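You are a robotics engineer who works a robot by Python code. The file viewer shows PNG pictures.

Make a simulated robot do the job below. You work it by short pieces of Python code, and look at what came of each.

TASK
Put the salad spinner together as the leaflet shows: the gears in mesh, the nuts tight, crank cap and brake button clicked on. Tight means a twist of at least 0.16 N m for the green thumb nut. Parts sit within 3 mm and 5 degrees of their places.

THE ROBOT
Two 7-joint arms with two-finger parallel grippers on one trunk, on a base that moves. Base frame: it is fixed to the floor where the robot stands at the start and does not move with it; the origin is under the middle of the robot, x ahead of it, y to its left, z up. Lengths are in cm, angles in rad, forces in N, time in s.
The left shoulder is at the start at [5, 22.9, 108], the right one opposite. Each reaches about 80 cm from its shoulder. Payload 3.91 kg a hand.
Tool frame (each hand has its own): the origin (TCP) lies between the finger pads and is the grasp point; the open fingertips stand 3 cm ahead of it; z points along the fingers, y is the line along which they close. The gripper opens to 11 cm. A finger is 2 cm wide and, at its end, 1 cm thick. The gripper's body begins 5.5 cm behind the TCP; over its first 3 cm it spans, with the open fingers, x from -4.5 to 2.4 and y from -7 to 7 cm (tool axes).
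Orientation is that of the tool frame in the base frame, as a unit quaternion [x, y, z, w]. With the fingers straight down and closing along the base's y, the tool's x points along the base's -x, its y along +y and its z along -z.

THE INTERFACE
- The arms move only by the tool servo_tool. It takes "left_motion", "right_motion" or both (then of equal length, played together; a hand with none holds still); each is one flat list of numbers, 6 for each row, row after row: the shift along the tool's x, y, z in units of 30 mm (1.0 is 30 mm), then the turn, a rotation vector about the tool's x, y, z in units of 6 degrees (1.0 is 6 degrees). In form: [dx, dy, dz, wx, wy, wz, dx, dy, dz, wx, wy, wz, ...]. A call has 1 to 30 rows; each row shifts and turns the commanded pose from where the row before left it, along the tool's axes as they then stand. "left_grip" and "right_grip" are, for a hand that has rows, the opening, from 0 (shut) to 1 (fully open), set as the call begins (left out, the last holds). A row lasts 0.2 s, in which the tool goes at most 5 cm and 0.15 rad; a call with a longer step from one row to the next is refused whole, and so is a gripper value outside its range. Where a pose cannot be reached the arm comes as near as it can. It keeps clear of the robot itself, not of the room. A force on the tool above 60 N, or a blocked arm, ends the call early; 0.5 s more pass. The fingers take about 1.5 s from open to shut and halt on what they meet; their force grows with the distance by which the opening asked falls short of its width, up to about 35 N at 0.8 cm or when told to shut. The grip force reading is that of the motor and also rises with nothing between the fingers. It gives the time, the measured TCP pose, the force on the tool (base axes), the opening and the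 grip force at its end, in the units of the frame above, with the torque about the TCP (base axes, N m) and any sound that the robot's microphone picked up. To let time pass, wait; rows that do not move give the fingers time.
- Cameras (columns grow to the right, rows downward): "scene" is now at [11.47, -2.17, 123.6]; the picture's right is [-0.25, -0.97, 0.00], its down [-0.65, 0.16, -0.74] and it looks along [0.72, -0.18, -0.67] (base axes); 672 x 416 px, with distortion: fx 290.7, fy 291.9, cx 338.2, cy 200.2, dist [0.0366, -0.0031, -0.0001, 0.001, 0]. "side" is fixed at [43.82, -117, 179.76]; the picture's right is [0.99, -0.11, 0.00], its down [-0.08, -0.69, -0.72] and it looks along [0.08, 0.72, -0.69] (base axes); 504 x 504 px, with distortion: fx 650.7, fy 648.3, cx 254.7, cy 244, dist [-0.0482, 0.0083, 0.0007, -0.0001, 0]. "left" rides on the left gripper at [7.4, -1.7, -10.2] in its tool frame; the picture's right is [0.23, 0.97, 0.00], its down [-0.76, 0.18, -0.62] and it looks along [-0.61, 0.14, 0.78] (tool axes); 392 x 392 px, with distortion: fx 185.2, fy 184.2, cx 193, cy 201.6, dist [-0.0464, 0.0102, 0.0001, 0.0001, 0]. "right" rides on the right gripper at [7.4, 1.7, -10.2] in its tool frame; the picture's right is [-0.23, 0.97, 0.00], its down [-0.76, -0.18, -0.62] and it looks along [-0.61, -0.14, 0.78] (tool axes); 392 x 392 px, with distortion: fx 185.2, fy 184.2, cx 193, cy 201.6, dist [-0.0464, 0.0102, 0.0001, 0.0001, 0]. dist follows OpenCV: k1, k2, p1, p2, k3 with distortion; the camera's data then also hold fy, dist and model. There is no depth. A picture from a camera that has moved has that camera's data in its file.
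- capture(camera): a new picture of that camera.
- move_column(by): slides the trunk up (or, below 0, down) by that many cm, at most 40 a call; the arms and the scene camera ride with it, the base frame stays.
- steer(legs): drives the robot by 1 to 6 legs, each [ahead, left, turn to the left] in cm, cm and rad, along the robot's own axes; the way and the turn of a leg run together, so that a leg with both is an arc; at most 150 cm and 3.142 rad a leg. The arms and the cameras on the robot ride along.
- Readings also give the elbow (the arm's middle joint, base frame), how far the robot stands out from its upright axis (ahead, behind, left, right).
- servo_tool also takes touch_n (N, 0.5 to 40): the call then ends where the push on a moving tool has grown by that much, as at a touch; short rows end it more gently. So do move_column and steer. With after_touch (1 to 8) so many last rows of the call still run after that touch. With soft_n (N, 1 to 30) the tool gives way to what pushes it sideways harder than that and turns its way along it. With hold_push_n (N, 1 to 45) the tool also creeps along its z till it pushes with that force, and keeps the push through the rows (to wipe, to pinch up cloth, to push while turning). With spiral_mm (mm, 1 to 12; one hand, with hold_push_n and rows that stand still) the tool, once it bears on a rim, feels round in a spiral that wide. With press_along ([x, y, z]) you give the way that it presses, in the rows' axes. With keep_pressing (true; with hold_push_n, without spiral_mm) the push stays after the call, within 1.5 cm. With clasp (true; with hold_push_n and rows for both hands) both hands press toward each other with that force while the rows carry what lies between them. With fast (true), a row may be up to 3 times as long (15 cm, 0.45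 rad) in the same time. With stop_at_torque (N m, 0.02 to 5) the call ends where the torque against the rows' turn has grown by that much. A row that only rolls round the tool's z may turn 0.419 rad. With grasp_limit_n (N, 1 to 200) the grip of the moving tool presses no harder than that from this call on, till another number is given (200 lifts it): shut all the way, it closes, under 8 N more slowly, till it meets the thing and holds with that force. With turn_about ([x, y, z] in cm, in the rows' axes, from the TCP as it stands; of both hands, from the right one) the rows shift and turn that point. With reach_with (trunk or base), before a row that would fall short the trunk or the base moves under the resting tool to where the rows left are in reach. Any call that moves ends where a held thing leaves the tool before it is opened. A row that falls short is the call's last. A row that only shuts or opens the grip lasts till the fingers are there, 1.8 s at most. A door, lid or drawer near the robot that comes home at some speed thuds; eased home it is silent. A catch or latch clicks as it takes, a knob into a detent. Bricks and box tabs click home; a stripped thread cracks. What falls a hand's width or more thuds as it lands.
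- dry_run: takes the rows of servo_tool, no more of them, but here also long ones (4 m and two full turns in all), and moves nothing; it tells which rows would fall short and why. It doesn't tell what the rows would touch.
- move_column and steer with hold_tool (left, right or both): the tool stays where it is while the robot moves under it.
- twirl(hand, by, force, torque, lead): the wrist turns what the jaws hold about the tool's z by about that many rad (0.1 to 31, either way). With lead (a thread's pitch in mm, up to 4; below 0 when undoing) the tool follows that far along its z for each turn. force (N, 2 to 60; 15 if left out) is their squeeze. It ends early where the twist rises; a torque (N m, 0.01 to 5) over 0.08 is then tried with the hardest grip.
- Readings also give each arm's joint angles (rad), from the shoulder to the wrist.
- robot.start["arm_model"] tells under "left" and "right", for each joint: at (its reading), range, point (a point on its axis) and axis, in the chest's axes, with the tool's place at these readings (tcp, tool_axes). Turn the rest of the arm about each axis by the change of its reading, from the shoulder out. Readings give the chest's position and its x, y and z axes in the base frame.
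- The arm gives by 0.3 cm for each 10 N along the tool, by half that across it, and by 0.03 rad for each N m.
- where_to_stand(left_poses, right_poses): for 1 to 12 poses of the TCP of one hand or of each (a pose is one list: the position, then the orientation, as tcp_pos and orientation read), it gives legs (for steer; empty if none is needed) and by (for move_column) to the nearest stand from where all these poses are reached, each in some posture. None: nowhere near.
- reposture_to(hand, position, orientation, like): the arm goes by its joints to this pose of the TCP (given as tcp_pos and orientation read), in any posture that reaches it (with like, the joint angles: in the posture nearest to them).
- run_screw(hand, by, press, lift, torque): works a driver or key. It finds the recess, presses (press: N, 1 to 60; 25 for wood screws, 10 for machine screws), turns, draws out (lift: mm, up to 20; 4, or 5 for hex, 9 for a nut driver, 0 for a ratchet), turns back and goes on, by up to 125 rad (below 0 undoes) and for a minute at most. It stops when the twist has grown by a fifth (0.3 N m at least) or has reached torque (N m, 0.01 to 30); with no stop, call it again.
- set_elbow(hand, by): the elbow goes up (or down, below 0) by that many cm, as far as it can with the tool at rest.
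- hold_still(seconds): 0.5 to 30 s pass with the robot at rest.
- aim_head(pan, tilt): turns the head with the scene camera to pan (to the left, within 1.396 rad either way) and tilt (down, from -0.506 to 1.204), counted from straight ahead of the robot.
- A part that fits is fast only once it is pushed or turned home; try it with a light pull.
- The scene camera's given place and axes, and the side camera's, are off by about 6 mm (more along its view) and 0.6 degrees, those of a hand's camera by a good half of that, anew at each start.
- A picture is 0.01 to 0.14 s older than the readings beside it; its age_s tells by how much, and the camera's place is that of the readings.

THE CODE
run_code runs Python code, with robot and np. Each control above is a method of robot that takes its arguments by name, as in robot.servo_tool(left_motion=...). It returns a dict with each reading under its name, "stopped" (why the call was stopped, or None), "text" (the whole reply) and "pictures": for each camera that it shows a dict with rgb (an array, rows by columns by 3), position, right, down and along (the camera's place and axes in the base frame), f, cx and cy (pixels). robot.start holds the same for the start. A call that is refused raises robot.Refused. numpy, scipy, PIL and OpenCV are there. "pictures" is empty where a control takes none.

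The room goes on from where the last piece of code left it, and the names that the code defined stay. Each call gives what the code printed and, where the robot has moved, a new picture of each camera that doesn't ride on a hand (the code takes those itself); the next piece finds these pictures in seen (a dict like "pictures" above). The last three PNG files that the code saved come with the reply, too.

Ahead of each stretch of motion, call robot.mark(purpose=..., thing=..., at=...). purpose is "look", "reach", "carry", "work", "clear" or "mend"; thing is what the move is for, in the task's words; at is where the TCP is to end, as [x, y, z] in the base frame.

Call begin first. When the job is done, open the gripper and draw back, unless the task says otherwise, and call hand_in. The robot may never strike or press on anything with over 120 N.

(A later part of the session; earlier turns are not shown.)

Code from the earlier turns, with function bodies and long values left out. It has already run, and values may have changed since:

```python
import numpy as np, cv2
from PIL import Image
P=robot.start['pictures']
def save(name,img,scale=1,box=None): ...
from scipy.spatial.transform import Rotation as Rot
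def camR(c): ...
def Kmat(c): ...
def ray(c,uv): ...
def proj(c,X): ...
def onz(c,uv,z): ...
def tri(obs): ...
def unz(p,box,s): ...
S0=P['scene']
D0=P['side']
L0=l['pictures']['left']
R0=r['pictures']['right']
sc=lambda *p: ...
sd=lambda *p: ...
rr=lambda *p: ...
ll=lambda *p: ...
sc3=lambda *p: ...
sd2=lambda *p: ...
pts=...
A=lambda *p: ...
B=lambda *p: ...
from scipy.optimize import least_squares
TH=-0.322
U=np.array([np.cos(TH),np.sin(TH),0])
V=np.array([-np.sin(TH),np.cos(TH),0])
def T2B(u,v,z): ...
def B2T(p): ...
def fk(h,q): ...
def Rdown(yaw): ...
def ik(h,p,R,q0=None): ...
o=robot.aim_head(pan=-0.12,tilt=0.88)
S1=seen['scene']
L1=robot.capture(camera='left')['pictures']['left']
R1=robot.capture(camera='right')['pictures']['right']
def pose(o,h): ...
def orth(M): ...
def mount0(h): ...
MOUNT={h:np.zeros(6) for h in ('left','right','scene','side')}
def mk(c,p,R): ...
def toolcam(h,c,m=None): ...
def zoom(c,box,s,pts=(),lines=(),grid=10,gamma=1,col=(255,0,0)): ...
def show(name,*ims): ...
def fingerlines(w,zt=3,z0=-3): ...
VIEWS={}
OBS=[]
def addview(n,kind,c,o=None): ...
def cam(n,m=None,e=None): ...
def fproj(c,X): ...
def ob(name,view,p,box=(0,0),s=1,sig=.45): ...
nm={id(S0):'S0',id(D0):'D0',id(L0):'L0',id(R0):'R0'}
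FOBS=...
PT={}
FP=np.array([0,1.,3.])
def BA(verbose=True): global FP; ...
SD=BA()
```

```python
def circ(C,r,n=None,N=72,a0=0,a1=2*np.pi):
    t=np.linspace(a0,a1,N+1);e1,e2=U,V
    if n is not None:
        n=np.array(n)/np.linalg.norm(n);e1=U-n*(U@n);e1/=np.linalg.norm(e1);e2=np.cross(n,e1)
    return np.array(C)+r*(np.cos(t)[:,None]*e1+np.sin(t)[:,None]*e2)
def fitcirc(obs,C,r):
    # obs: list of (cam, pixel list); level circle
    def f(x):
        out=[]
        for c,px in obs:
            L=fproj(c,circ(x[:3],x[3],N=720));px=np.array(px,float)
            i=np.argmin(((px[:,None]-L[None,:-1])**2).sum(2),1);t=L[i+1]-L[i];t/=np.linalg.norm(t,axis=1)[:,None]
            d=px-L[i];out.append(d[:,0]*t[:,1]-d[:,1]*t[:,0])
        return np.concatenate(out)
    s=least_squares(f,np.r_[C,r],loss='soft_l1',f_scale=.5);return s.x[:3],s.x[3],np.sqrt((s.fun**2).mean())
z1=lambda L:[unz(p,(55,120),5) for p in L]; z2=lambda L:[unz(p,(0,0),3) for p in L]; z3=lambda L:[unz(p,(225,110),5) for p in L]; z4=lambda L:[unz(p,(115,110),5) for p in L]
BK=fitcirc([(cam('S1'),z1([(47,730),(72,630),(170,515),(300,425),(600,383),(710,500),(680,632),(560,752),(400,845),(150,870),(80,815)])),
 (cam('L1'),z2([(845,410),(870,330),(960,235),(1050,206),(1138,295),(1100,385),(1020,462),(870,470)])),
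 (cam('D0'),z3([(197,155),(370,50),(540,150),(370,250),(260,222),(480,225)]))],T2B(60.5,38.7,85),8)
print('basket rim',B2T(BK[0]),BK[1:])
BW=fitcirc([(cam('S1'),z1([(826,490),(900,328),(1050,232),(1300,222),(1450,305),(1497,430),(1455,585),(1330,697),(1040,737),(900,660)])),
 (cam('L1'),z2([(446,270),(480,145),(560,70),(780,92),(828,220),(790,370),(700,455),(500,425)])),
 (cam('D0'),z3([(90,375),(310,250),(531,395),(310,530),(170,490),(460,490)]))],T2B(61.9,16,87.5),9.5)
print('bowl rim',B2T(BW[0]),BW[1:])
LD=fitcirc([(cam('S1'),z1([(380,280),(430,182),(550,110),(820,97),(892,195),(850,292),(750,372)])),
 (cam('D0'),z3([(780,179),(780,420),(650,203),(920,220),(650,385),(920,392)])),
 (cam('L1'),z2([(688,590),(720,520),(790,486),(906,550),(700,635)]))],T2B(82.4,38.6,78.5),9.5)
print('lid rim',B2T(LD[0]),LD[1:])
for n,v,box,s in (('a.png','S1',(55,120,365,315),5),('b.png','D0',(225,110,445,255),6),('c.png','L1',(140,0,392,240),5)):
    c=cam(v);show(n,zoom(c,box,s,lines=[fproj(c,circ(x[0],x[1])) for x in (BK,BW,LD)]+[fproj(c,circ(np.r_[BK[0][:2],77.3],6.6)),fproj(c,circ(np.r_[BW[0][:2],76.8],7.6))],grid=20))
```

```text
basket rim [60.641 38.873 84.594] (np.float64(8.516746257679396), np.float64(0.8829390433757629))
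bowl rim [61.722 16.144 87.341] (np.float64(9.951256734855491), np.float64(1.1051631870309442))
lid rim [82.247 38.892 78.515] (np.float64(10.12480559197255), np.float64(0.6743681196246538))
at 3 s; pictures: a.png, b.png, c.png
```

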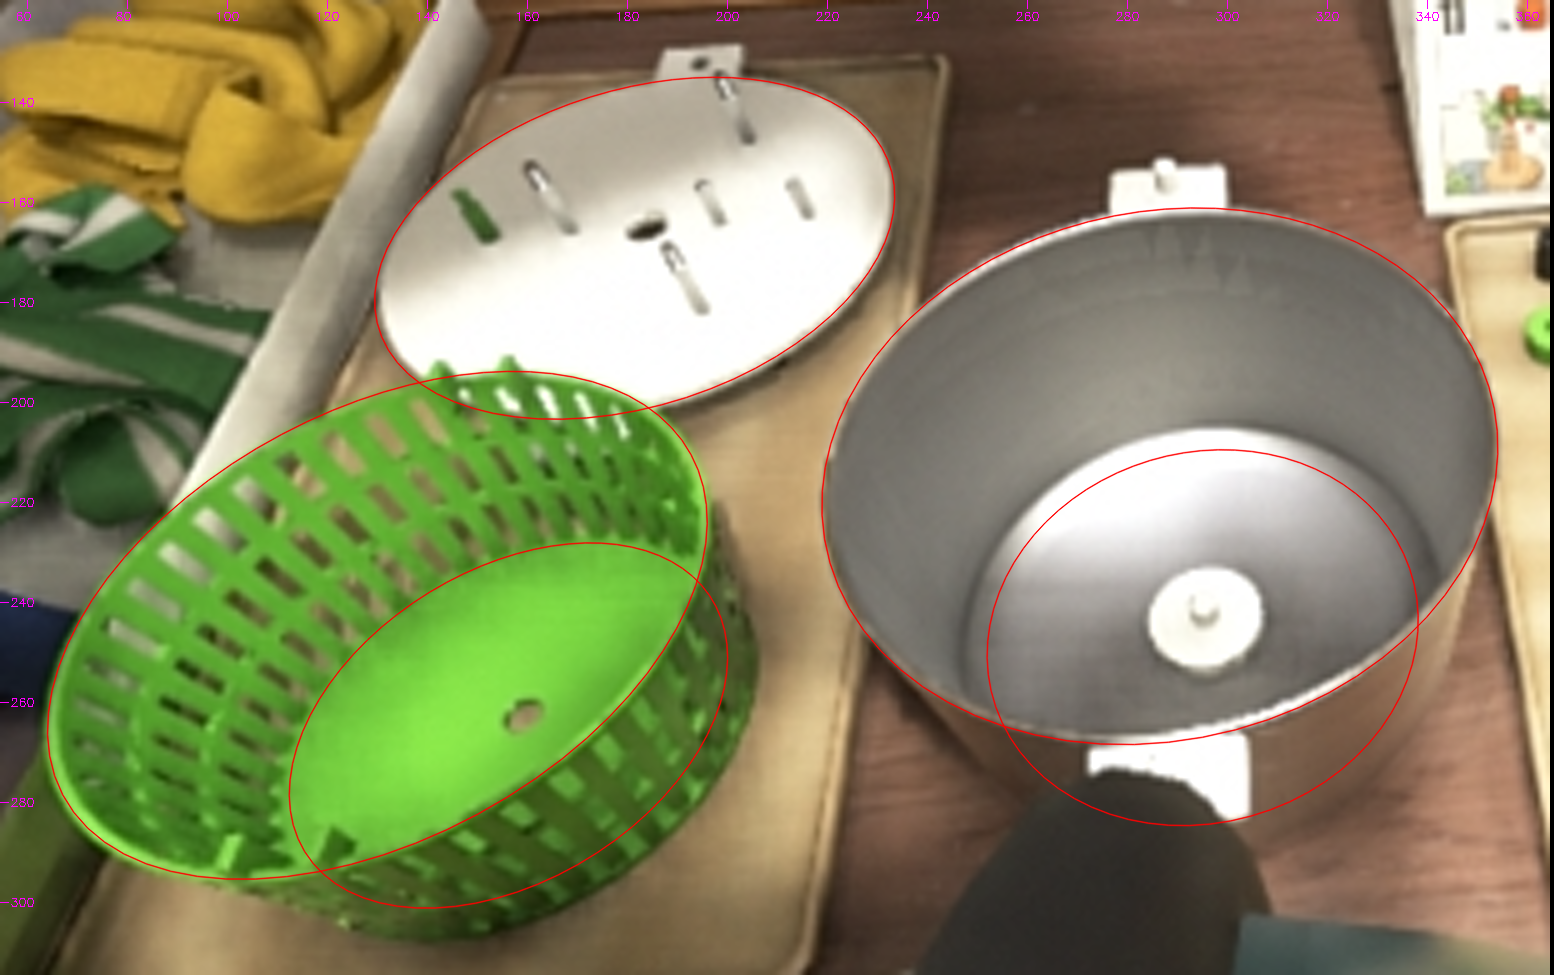

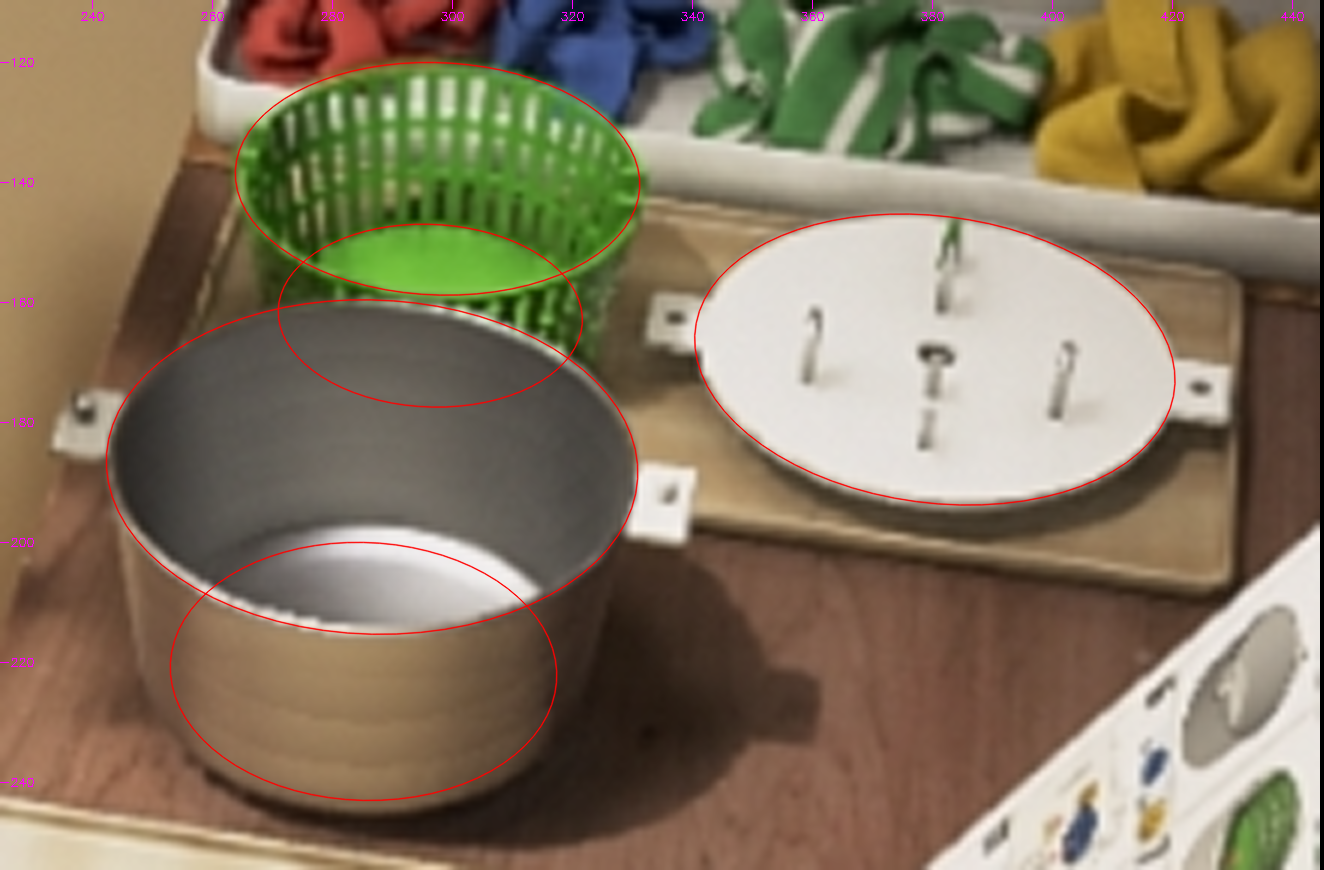

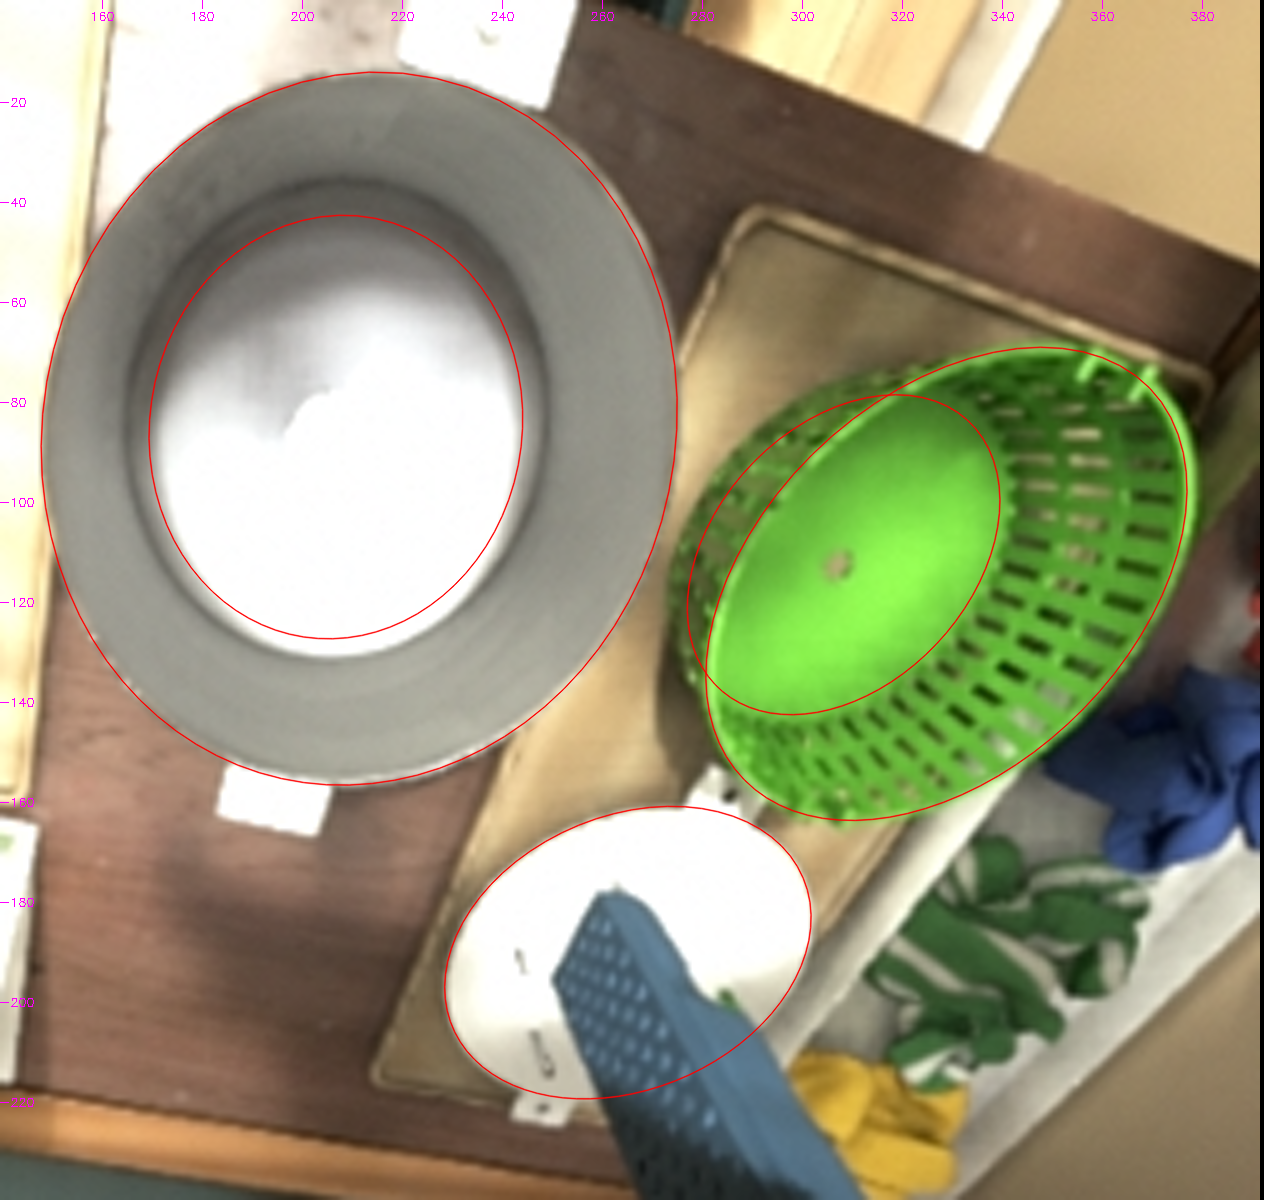

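```python
show('a.png',zoom(cam('S1'),(92,272,136,304),16,grid=5,gamma=1.2),zoom(cam('S1'),(132,184,168,212),16,grid=5))
show('b.png',zoom(cam('L1'),(345,60,385,92),16,grid=5),zoom(cam('L1'),(290,148,324,172),16,grid=5))
show('c.png',zoom(cam('S1'),(280,226,312,260),14,grid=5,gamma=3),zoom(cam('S0'),(125,35,200,150),7,grid=10))
tc=toolcam('left',L1)
for uv in ((268,180),(272,187),(276,195),(279,199.5),(285,202),(290,205),(305,228),(317,251)):
    d=ray(tc,uv);print(uv,[ (tc['position']+d*(x-tc['position'][0])/d[0]-[0,5.5,0]).round(2) for x in (1,.6)])
```

```text
(268, 180) [array([1.  , 0.9 , 2.85]), array([0.6 , 1.39, 3.65])]
(272, 187) [array([1.  , 0.87, 1.81]), array([0.6 , 1.37, 2.55])]
(276, 195) [array([1.  , 0.79, 0.73]), array([0.6 , 1.28, 1.4 ])]
(279, 199.5) [array([1.  , 0.82, 0.2 ]), array([0.6 , 1.31, 0.84])]
(285, 202) [array([1.  , 1.23, 0.03]), array([0.6 , 1.75, 0.65])]
(290, 205) [array([ 1.  ,  1.52, -0.23]), array([0.6 , 2.05, 0.38])]
(305, 228) [array([ 1.  ,  1.54, -2.44]), array([ 0.6 ,  2.07, -1.97])]
(317, 251) [array([ 1.  ,  1.35, -4.18]), array([ 0.6 ,  1.87, -3.82])]
at 3 s; pictures: a.png, b.png, c.png
```

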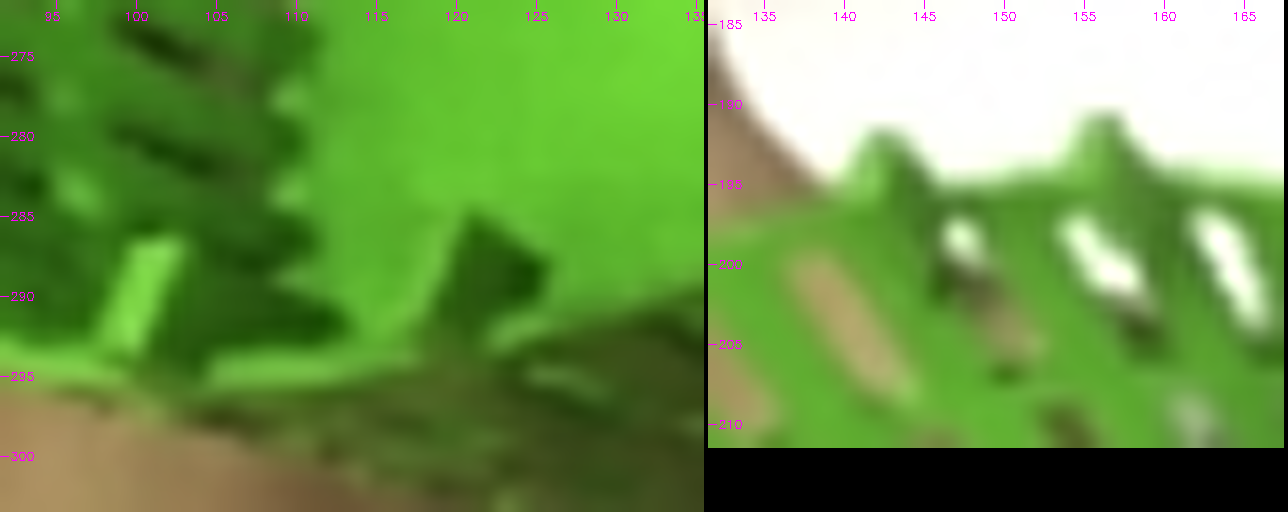

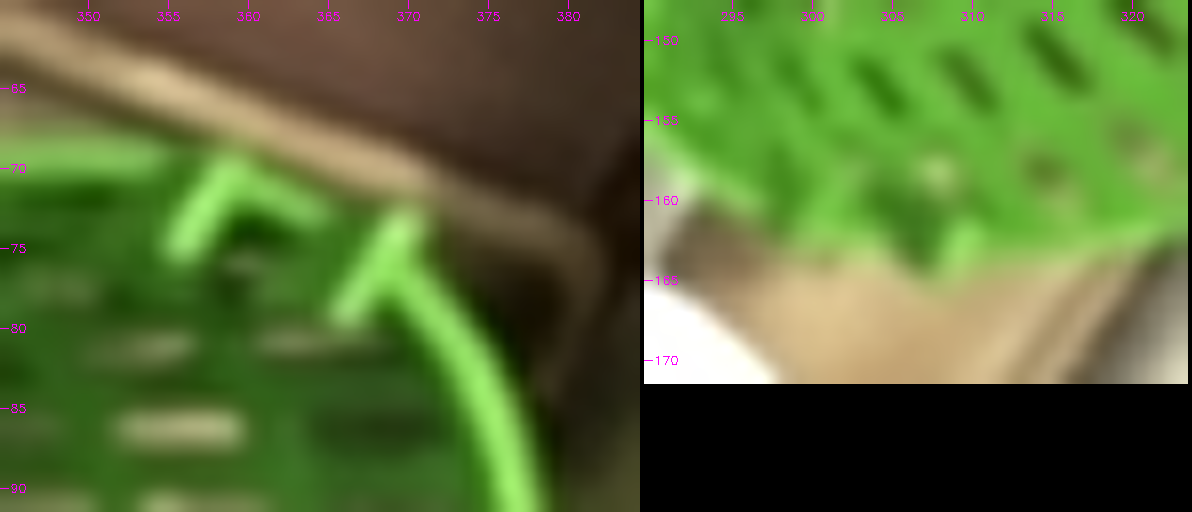

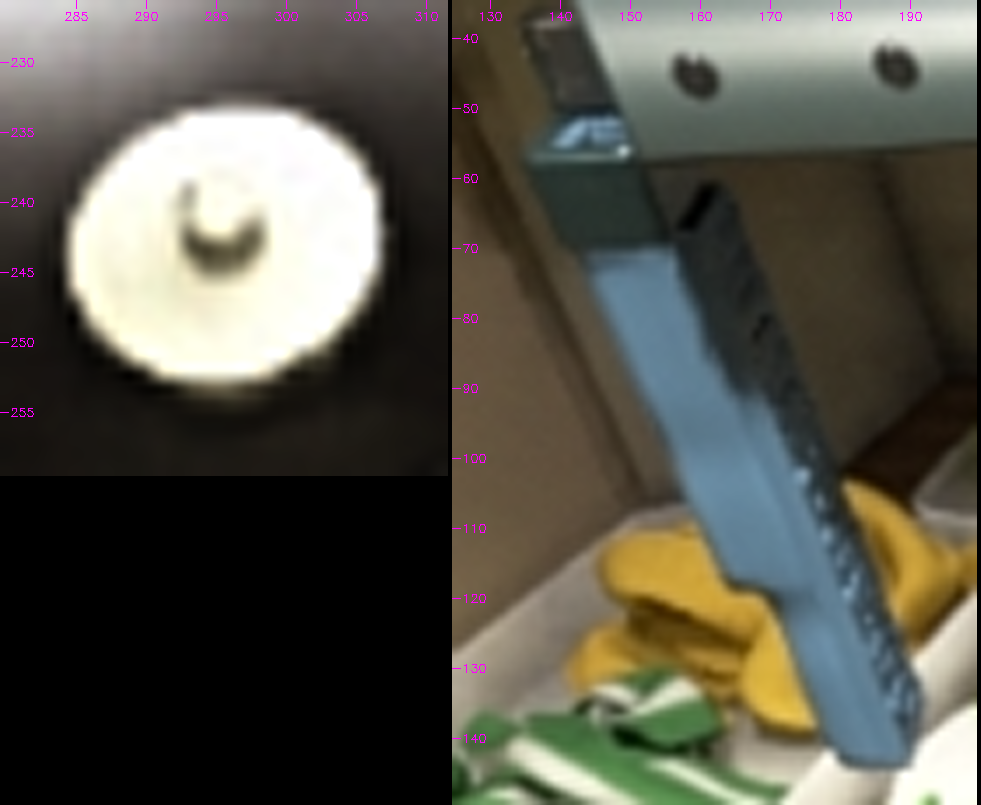

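```python
cS=cam('S1');cL=cam('L1')
for n,a,b in (('N right in',(120.8,284.8),(355.6,75.6)),('N left in',(101.4,286.3),(365.8,79.6)),('N left out',(98.9,293.8),(370.1,72.8))):
    X,e=tri([(cS,a),(cL,b)]);print(n,B2T(X),e)
for p in ((142.5,191.6),(156.2,190.6)): print('far tab',B2T(onz(cS,p,85.3)))
for p in ((295.7,243),(295.7,239.8)):
    d=B2T(ray(cS,p));o_=B2T(cS['position']);print('boss',o_+d*(61.8-o_[0])/d[0])
print('boss r',B2T(onz(cS,(284.3,243.5),77.5)),B2T(onz(cS,(307,241),77.5)),'pin',B2T(onz(cS,(292.5,241.5),77.8)),B2T(onz(cS,(298.4,241.5),77.8)))
print('hole',B2T(onz(cS,(155.5,263.5),77.0)),B2T(onz(cS,(163.5,261.5),77.0)))
from scipy.spatial.transform import Slerp
ST=dict(o)
def upd(r):
    global ST
    if 'left_tcp_pos' in r: ST=r
    return r
def cur(h): return pose(ST,h)
def RT(yaw=0,tx=0,ty=0):
    # fingers down, yaw in degrees from the table's depth axis; then turned about tool x and y
    return Rdown(TH+np.radians(yaw))@Rot.from_rotvec(np.radians([tx,ty,0])).as_matrix()
def yawof(R): f=-R[:,0];return np.degrees(np.arctan2(f@V,f@U))
def plan(h,wps,v=4.0,w=.13,blend=4.,start=None,n=None):
    p0,R0=start or cur(h);Ps=[p0]+[np.array(a[0],float) for a in wps];Rs=[R0]
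    for a in wps: Rs.append(Rs[-1] if len(a)<2 or a[1] is None else a[1])
    K=len(wps);sl=Slerp(np.arange(K+1),Rot.from_matrix(np.array(Rs)));Ps=np.array(Ps)
    lin=lambda t:np.stack([np.interp(t,np.arange(K+1),Ps[:,i]) for i in range(3)],-1)
    t=np.linspace(0,K,200*K+1);X=lin(t);L=np.linalg.norm(np.diff(Ps,axis=0),axis=1)+1e-9
    for k in range(1,K):
        a=min(blend/L[k-1],.5);b=min(blend/L[k],.5);m=(t>k-a)&(t<k+b);s=np.where(t[m]<k,.5*(t[m]-k+a)/a,.5+.5*(t[m]-k)/b)[:,None]
        X[m]=(1-s)**2*lin(k-a)+2*s*(1-s)*Ps[k]+s*s*lin(k+b)
    Q=sl(t);ds=np.maximum(np.linalg.norm(np.diff(X,axis=0),axis=1)/v,(Q[:-1].inv()*Q[1:]).magnitude()/w)+1e-9
    S=np.r_[0,np.cumsum(ds)];N=n or max(2,int(np.ceil(S[-1]+1.2)))
    wt=np.ones(N)
    if N>=4: wt[0]=.5;wt[-1]=.4;wt[-2]=.9
    tt=np.interp(np.r_[0,np.cumsum(wt)]/wt.sum()*S[-1],S,t)
    Xs=np.stack([np.interp(tt,t,X[:,i]) for i in range(3)],1);Qs=sl(np.clip(tt,0,K)).as_matrix()
    return np.array([np.r_[Qs[i].T@(Xs[i+1]-Xs[i])/3,Rot.from_matrix(Qs[i].T@Qs[i+1]).as_rotvec()/np.radians(6)] for i in range(N)])
def brief(r,hs=('left','right')):
    for h in hs:
        p,R=pose(r,h);print(h,'uvz',B2T(p).round(2),'yaw %.1f'%yawof(R),'zdir',B2T(R[:,2]).round(3),'F',B2T(r[h+'_wrist_force']).round(1),'T',B2T(r[h+'_torque']).round(2),'w',r[h+'_grip_width'],'gf',r[h+'_gripper_force'],'q',np.round(r[h+'_joint angles'],2))
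    known=('time','left_','right_','trunk','robot x','stands','chest','head')
    print('t',r['time'],'stopped:',r['stopped'],[x for x in r['text'].split('\n') if not x.startswith(known)])
def servo(h,rows,grip=None,quiet=False,**k):
    a={h+'_motion':[float(x) for x in np.ravel(rows)]}
    if grip is not None: a[h+'_grip']=float(np.clip(grip/11,0,1))
    r=upd(robot.servo_tool(**a,**k))
    if not quiet: brief(r,(h,))
    return r
def go(h,wps,grip=None,v=4.0,w=.13,blend=4.,still=0,**k):
    rows=plan(h,wps,v,w,blend)
    if still: rows=np.vstack([rows,np.zeros((still,6))])
    return servo(h,rows,grip,**k)
def dry(h,wps,**k): print(robot.dry_run(**{h+'_motion':[float(x) for x in plan(h,wps,**k).ravel()]})['text'])
def mark(p,t,at): robot.mark(purpose=p,thing=t,at=[round(float(x),1) for x in at])
def snap(n,kind):
    c=robot.capture(camera=kind)['pictures'][kind];addview(n,kind,c,ST);return cam(n)
dry('left',[(T2B(68.6,38.7,100),RT(0)),(T2B(68.6,38.7,87.7),)])
```

```text
N right in [52.955 37.76  85.526] [[-1.4, -0.2], [-0.9, -0.3]]
N left in [52.986 39.907 85.579] [[-0.4, -0.1], [-0.3, -0.1]]
N left out [52.038 39.885 85.519] [[-0.6, -0.1], [-0.4, -0.1]]
far tab [69.183 39.886 85.3  ]
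far tab [69.169 37.779 85.3  ]
boss [61.8   16.108 76.824]
boss [61.8   15.994 77.879]
boss r [61.511 18.029 77.5  ] [61.567 14.054 77.5  ] pin [61.567 16.565 77.8  ] [61.451 15.539 77.8  ]
hole [60.455 39.343 77.   ] [60.677 38.142 77.   ]
every row is in reach
at 3 s; pictures: scene, side
```

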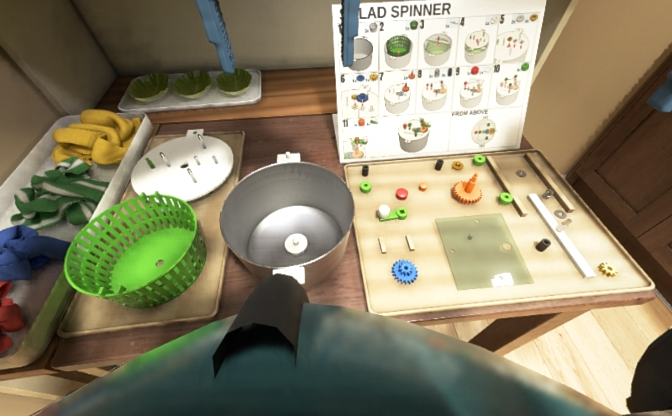

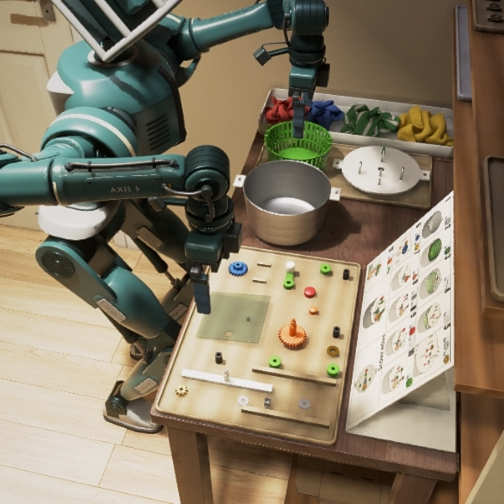

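```python
mark('reach','basket',T2B(68.5,38.8,87.7))
r=go('left',[(T2B(68.5,38.8,100),RT(0)),(T2B(68.5,38.8,91),)],grip=4.2,blend=8)
c=snap('L2','left')
tc=toolcam('left',c)
show('a.png',zoom(c,(0,0,392,250),4,lines=[fproj(c,circ(BK[0],BK[1])),fproj(c,circ(LD[0],LD[1]))]+[fproj(tc,x) for x in fingerlines(ST['left_grip_width']+2*FP[0])],pts=fproj(c,[PT[k] for k in('baskethole','postN','postL','pinB','pinO','postF')]),grid=20))
```

```text
left uvz [68.64 38.72 91.04] yaw 0.1 zdir [ 0.002  0.    -1.   ] F [-0.6 -0.  -0.1] T [-0.    0.01  0.03] w 4.16 gf 0.1 q [ 1.7   0.94 -1.67  1.81 -1.5   1.56 -2.28]
t 5.6 stopped: None ["left joints allow a turn about the tool's z of: [0.698, -5.236]"]
at 6 s; pictures: scene, side, a.png
```

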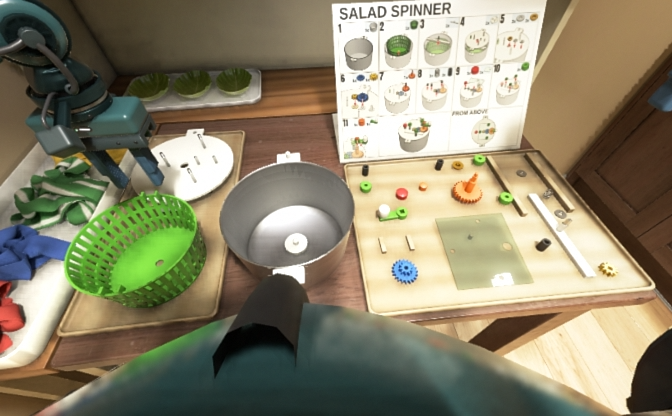

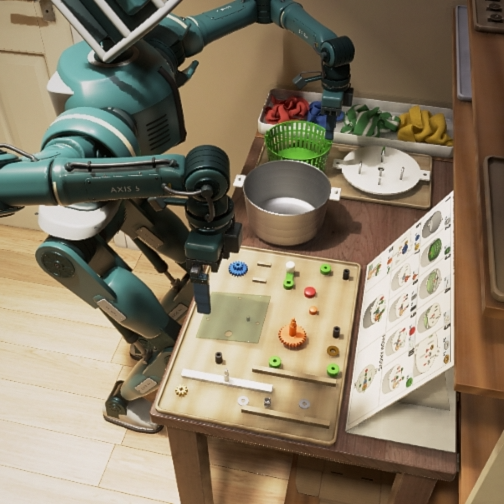

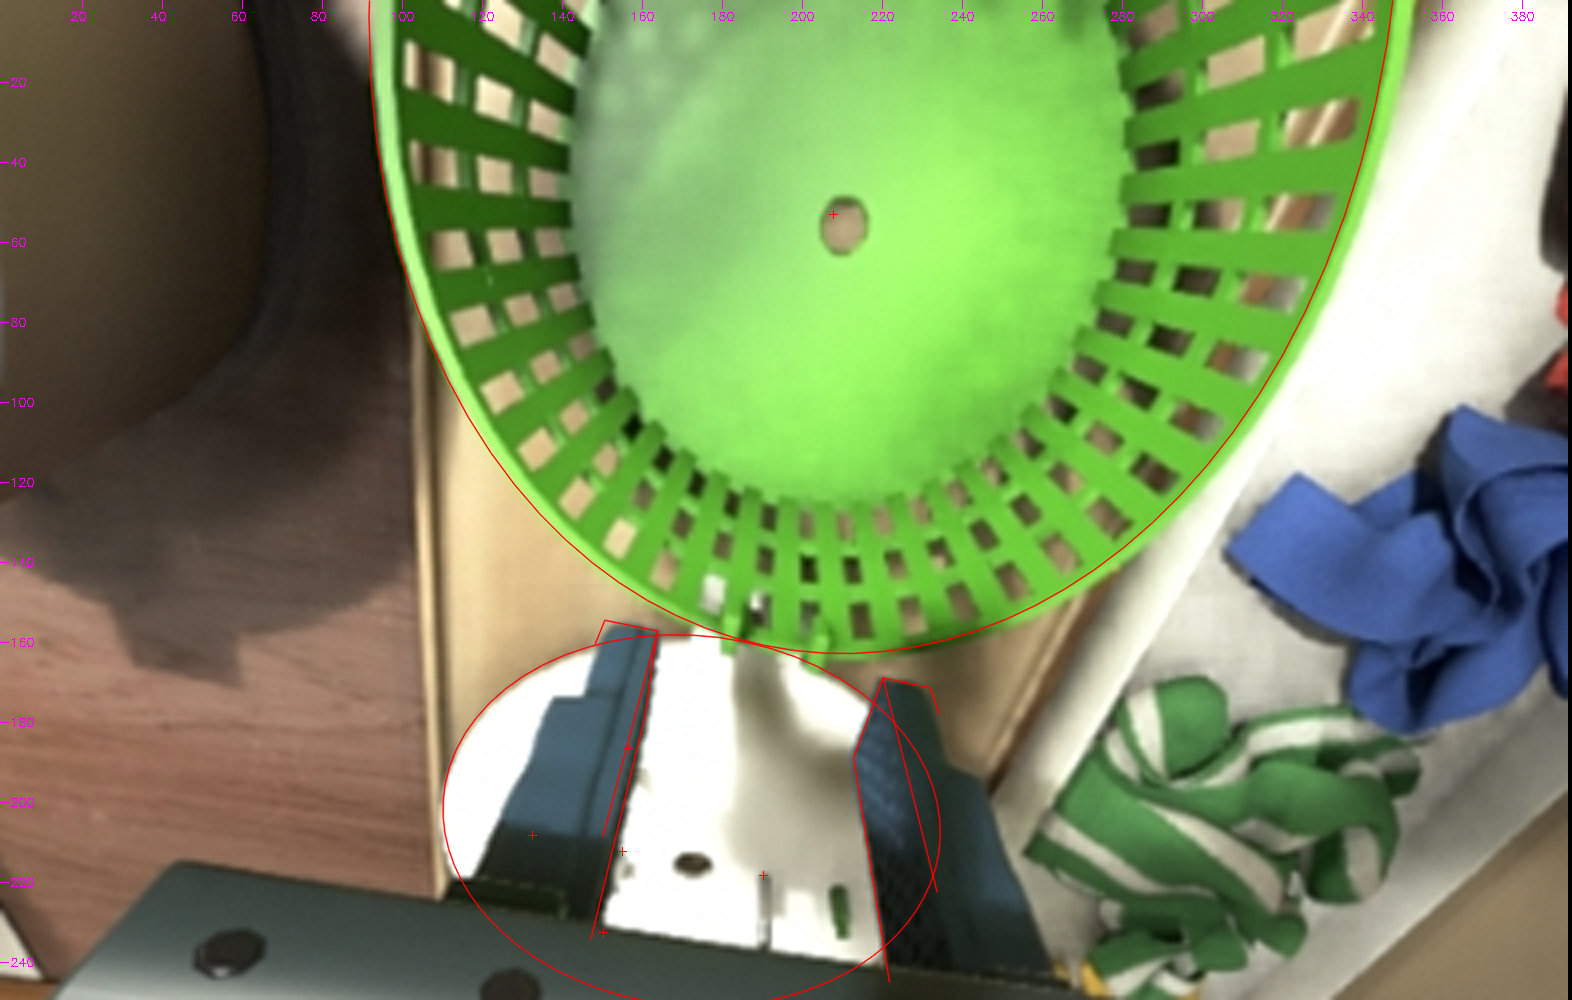

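```python
c=cam('L2')
show('a.png',zoom(c,(145,145,235,245),11,grid=5,gamma=1.5),zoom(c,(195,40,227,72),11,grid=5))
ob('baskethole','L2',(210.5,55.8))
ob('tabNR','S1',(120.8,284.8));ob('tabNR','L1',(355.6,75.6));ob('tabNL','S1',(101.4,286.3));ob('tabNL','L1',(365.8,79.6))
for p in ((181.5,162.5),(182.5,154),(203,167),(205.3,158.5)): print(B2T(onz(c,p,85.5)))
print(B2T(onz(c,(210.5,55.8),77.0)))
```

```text
[69.074 38.008 85.5  ]
[68.224 37.931 85.5  ]
[69.074 40.071 85.5  ]
[68.183 40.046 85.5  ]
[60.604 39.024 77.   ]
at 6 s; pictures: a.png
```

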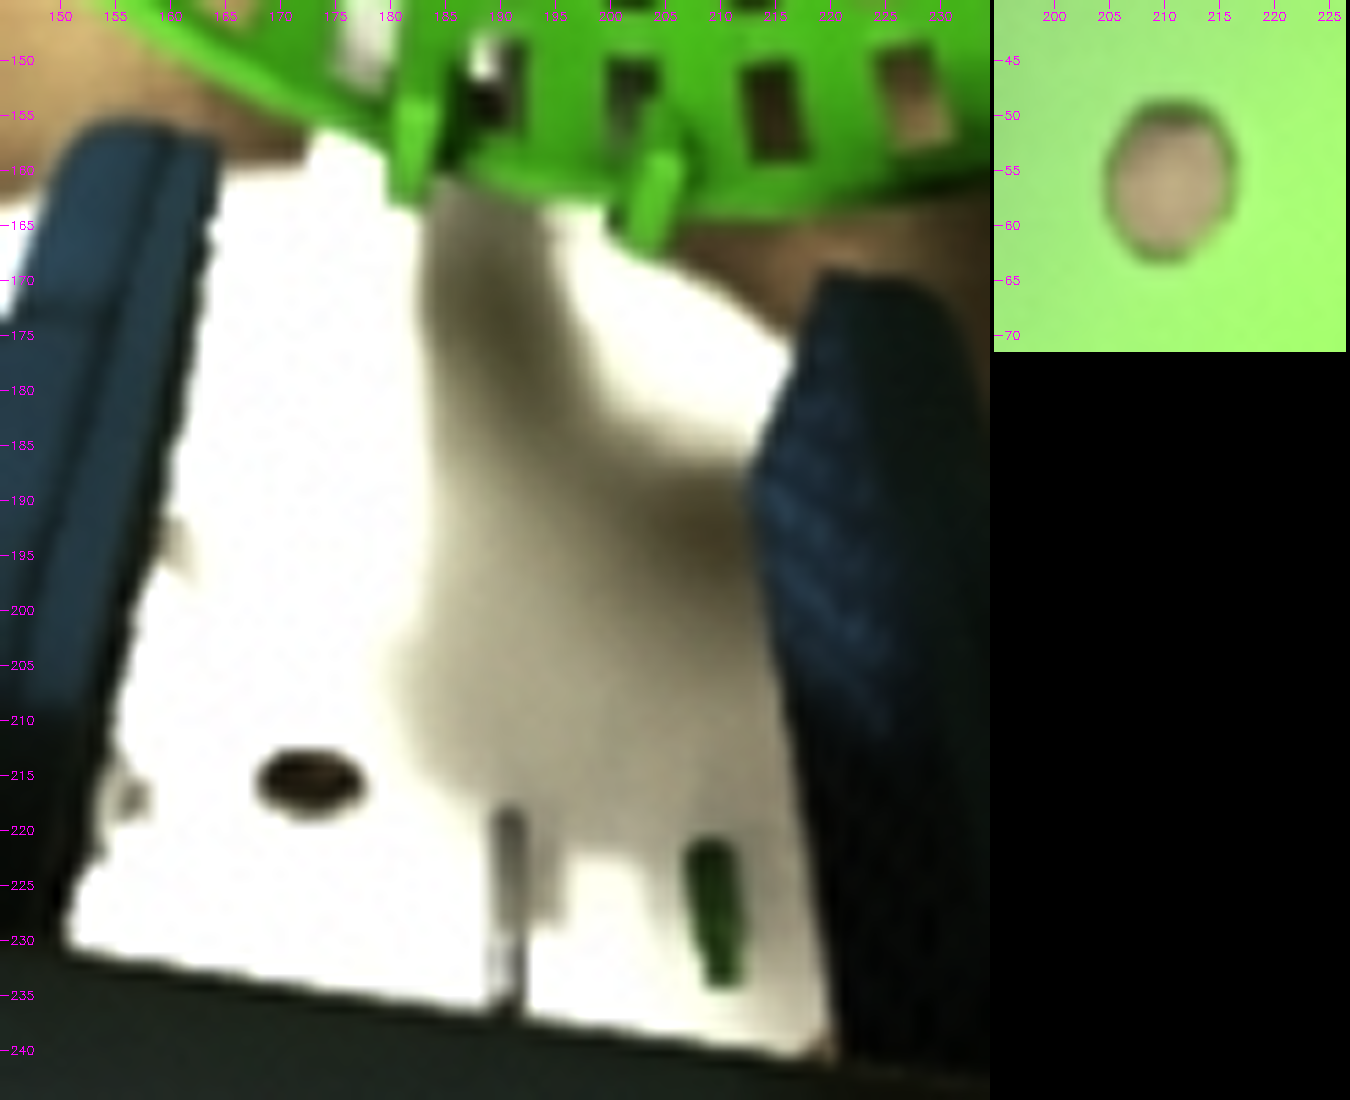

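```python
ob('postL','L2',(190.8,218.8));ob('lidhole','L2',(172.8,215.7));ob('lidhole','S1',(647,226),(55,120),5);ob('lidhole','D0',(779,294),(225,110),5)
ob('brakebase','L2',(208.8,222.2));ob('brakebase','S1',(488,236),(55,120),5);ob('brakebase','S0',(443,161),(115,110),5)
ob('braketip','L2',(210.2,233.0));ob('braketip','S1',(459,194),(55,120),5);ob('braketip','S0',(433,127),(115,110),5)
ob('tabFR','L2',(181.5,163.3));ob('tabFR','S1',(156.2,190.6));ob('tabFL','L2',(203,167.8));ob('tabFL','S1',(142.5,191.6))
FOBS+=[('left',4.16,1,-1,(164.4,158.0)),('left',4.16,1,1,(219.5,169.0)),('left',4.16,-1,1,(212.6,188.0))]
SD=BA()
for k in PT:
    if k.startswith(('tab','post','pin','lid','brake','bask','bowl')): print(k,B2T(PT[k]).round(2),SD[k].round(2))
```

```text
D0 rms 0.24 [-0.002 -0.005 -0.004 -0.     0.    -0.   ] []
L0 rms 0.42 [-0.02   0.004  0.002  0.     0.001 -0.   ] []
L1 rms 0.25 [ 0.013 -0.001 -0.001 -0.    -0.001  0.   ] []
L2 rms 0.13 [-0.001 -0.007 -0.003 -0.     0.     0.   ] []
R0 rms 0.40 [ 0.001  0.01   0.007  0.001 -0.    -0.   ] [('blue', [0.0, 1.6])]
R1 rms 0.19 [ 0.006 -0.003 -0.003 -0.    -0.    -0.   ] []
S0 rms 0.24 [ 0.002 -0.003 -0.015 -0.    -0.     0.   ] []
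S1 rms 0.22 [ 0.002 -0.017 -0.004  0.     0.    -0.   ] []
left [-0.018  0.109  0.257 -0.009 -0.001 -0.001] +- [0.055 0.035 0.09  0.002 0.002 0.001]
right [-0.118  0.003  0.164 -0.005 -0.008 -0.   ] +- [0.056 0.048 0.086 0.003 0.003 0.002]
scene [ 0.413  0.144  0.523 -0.007  0.002 -0.002] +- [0.17  0.188 0.133 0.003 0.003 0.002]
side [-0.028  0.149 -0.027 -0.004  0.002  0.004] +- [0.396 0.403 0.319 0.003 0.003 0.003]
FP [0.103 0.946 2.977] [0.026 0.011 0.058]
bowlpinN [50.95 16.22 88.15] [0.08 0.06 0.15]
lidholeF [93.56 38.75 78.58] [0.23 0.11 0.23]
postN [77.38 35.78 78.55] [0.2  0.1  0.21]
postF [87.82 35.75 78.47] [0.21 0.11 0.22]
postL [82.59 42.   78.54] [0.19 0.08 0.21]
postLtip [82.31 41.78 82.42] [0.22 0.11 0.22]
postNtip [77.25 35.61 82.29] [0.2 0.1 0.2]
pinO [82.54 32.44 78.5 ] [0.19 0.1  0.21]
pinB [82.6  36.08 78.47] [0.2  0.1  0.22]
baskethole [60.71 39.02 76.91] [0.08 0.06 0.17]
bowlpinF [73.02 16.15 88.09] [0.14 0.08 0.16]
tabNR [53.07 37.85 85.43] [0.11 0.11 0.2 ]
tabNL [53.12 40.08 85.44] [0.11 0.12 0.2 ]
lidhole [82.47 38.91 78.6 ] [0.17 0.08 0.19]
brakebase [82.34 45.07 78.84] [0.35 0.09 0.32]
braketip [82.8  45.31 80.8 ] [0.39 0.09 0.33]
tabFR [69.41 38.05 85.09] [0.12 0.05 0.2 ]
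tabFL [69.39 40.15 85.13] [0.14 0.06 0.22]
at 6 s; pictures: none, as the robot has not moved
```

```python
r=go('left',[(T2B(68.8,39.05,87.62),RT(0))],v=1.0)
r=servo('left',np.zeros((1,6)),grip=0)
c=snap('L3','left')
show('a.png',zoom(c,(100,20,300,240),5,grid=20))
```

```text
left uvz [68.75 39.06 87.7 ] yaw -0.2 zdir [ 0.004  0.003 -1.   ] F [ 0.4 -0.2  1.2] T [ 0.    0.   -0.01] w 4.16 gf 0.1 q [ 1.63  0.95 -1.69  1.81 -1.56  1.49 -2.29]
t 7.0 stopped: None ["left joints allow a turn about the tool's z of: [0.698, -5.236]"]
left uvz [68.74 39.04 87.71] yaw -0.2 zdir [ 0.004  0.003 -1.   ] F [ 0.4 -0.4  0.5] T [-0.    0.03 -0.01] w 2.43 gf 34.8 q [ 1.63  0.95 -1.69  1.81 -1.55  1.49 -2.29]
t 7.7 stopped: None ["left joints allow a turn about the tool's z of: [0.698, -5.236]"]
at 8 s; pictures: scene, side, a.png
```

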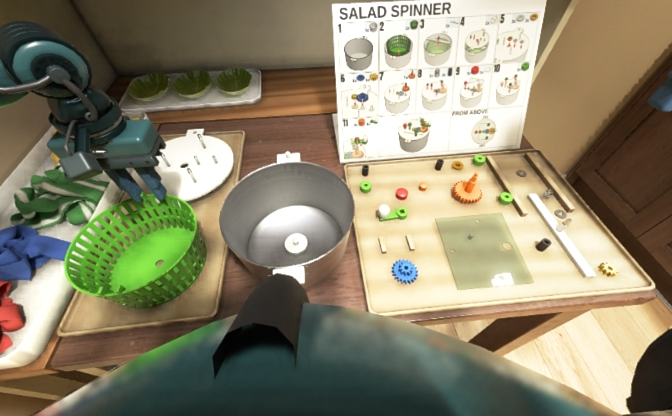

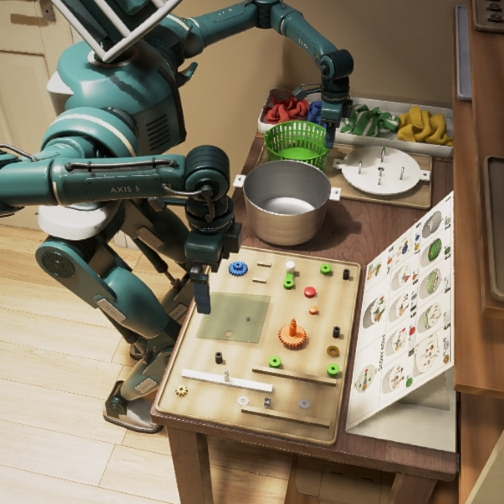

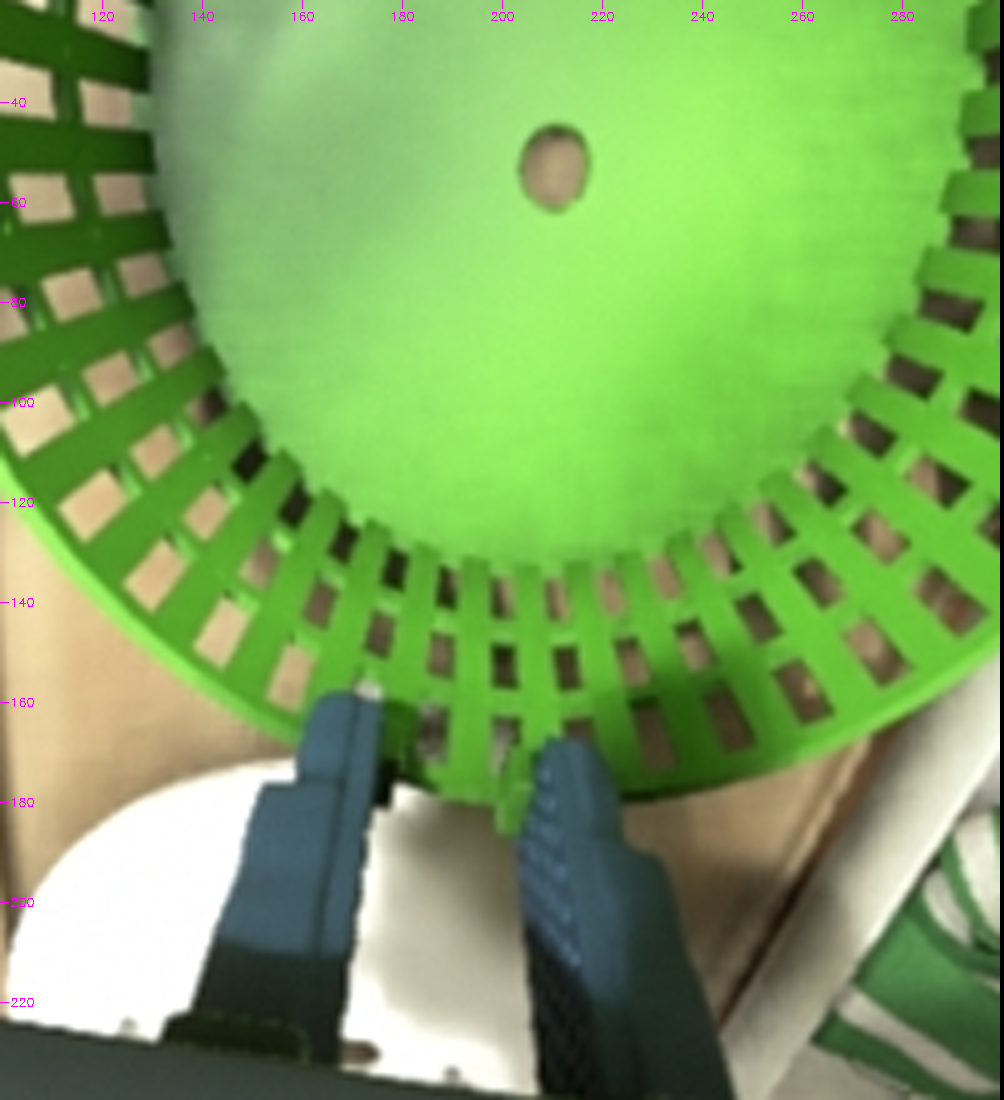

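```python
ob('baskethole','L3',(210.4,53.1))
mark('carry','basket',T2B(61.95,24.2,88))
r=go('left',[(T2B(68.8,39.05,91),RT(0))],v=1.3)
c=snap('L4','left')
show('a.png',zoom(c,(100,20,300,240),5,grid=20,pts=[(210.4,53.1)]))
```

```text
left uvz [68.73 39.03 90.89] yaw 0.3 zdir [-0.001 -0.006 -1.   ] F [ 0.6 -0.5 -1.2] T [ 0.02 -0.13  0.02] w 2.43 gf 35.0 q [ 1.68  0.95 -1.66  1.8  -1.5   1.56 -2.29]
t 9.0 stopped: None ["left joints allow a turn about the tool's z of: [0.698, -5.236]"]
at 9 s; pictures: scene, side, a.png
```

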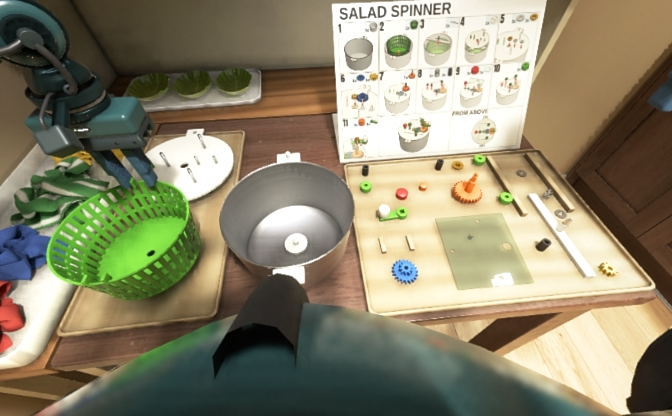

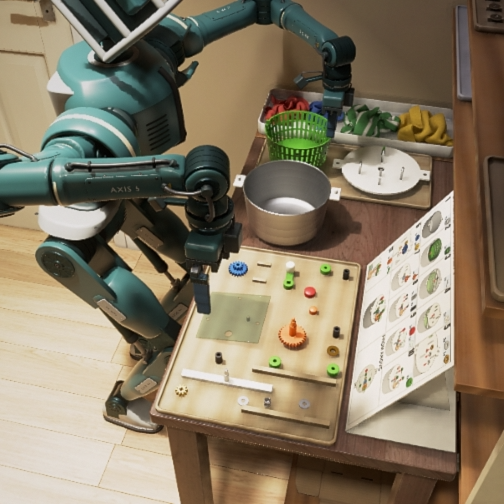

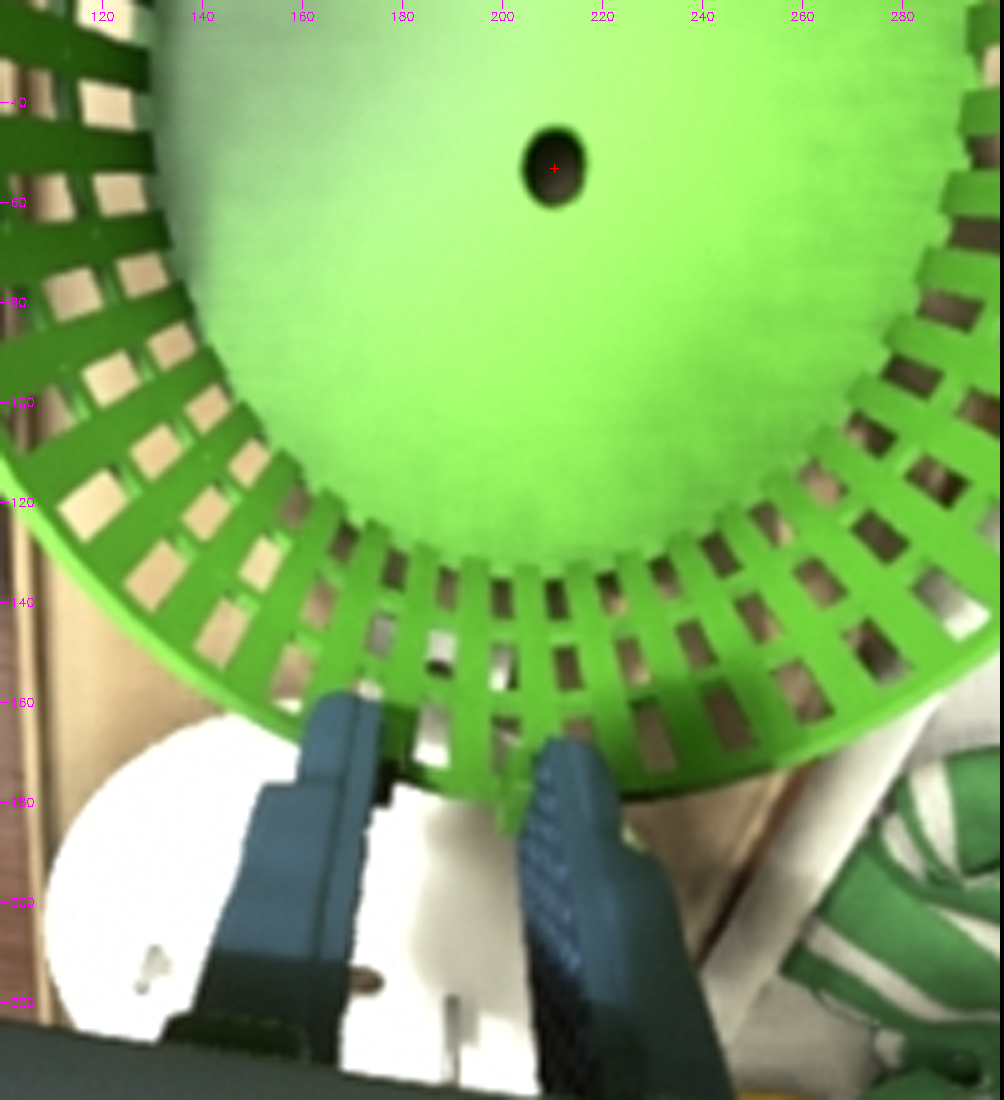

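```python
def intool(h,uv,z):
    tc=toolcam(h,L0);return onz(tc,uv,z)
hole_t=intool('left',(210.4,53.1),10.8);print(hole_t)
BC=(PT['bowlpinN']+PT['bowlpinF'])/2;print(B2T(BC))
R90=RT(90);xy=BC-R90@hole_t
at=lambda p,z:np.array([p[0],p[1],z])
wp=[(T2B(68.8,39.05,102),RT(0)),(at(xy,102),R90),(at(xy,90.0),R90)]
dry('left',wp,v=3,w=.12,blend=2.5)
r=go('left',wp,v=3,w=.12,blend=2.5)
c=snap('L5','left')
show('a.png',zoom(c,(0,0,392,250),3,grid=20),zoom(c,(195,38,227,70),14,grid=5,pts=[(210.4,53.1)]))
```

```text
[ 8.067  0.015 10.8  ]
[61.984 16.183 88.12 ]
every row is in reach
left uvz [61.97 24.42 89.86] yaw 89.6 zdir [-0.003  0.01  -1.   ] F [-0.1 -0.  -1.6] T [0.1  0.   0.02] w 2.43 gf 35.3 q [ 1.77  0.63 -1.78  2.01 -1.46  1.43 -0.22]
t 13.9 stopped: None ["left joints allow a turn about the tool's z of: [2.793, -3.491]"]
at 14 s; pictures: scene, side, a.png
```

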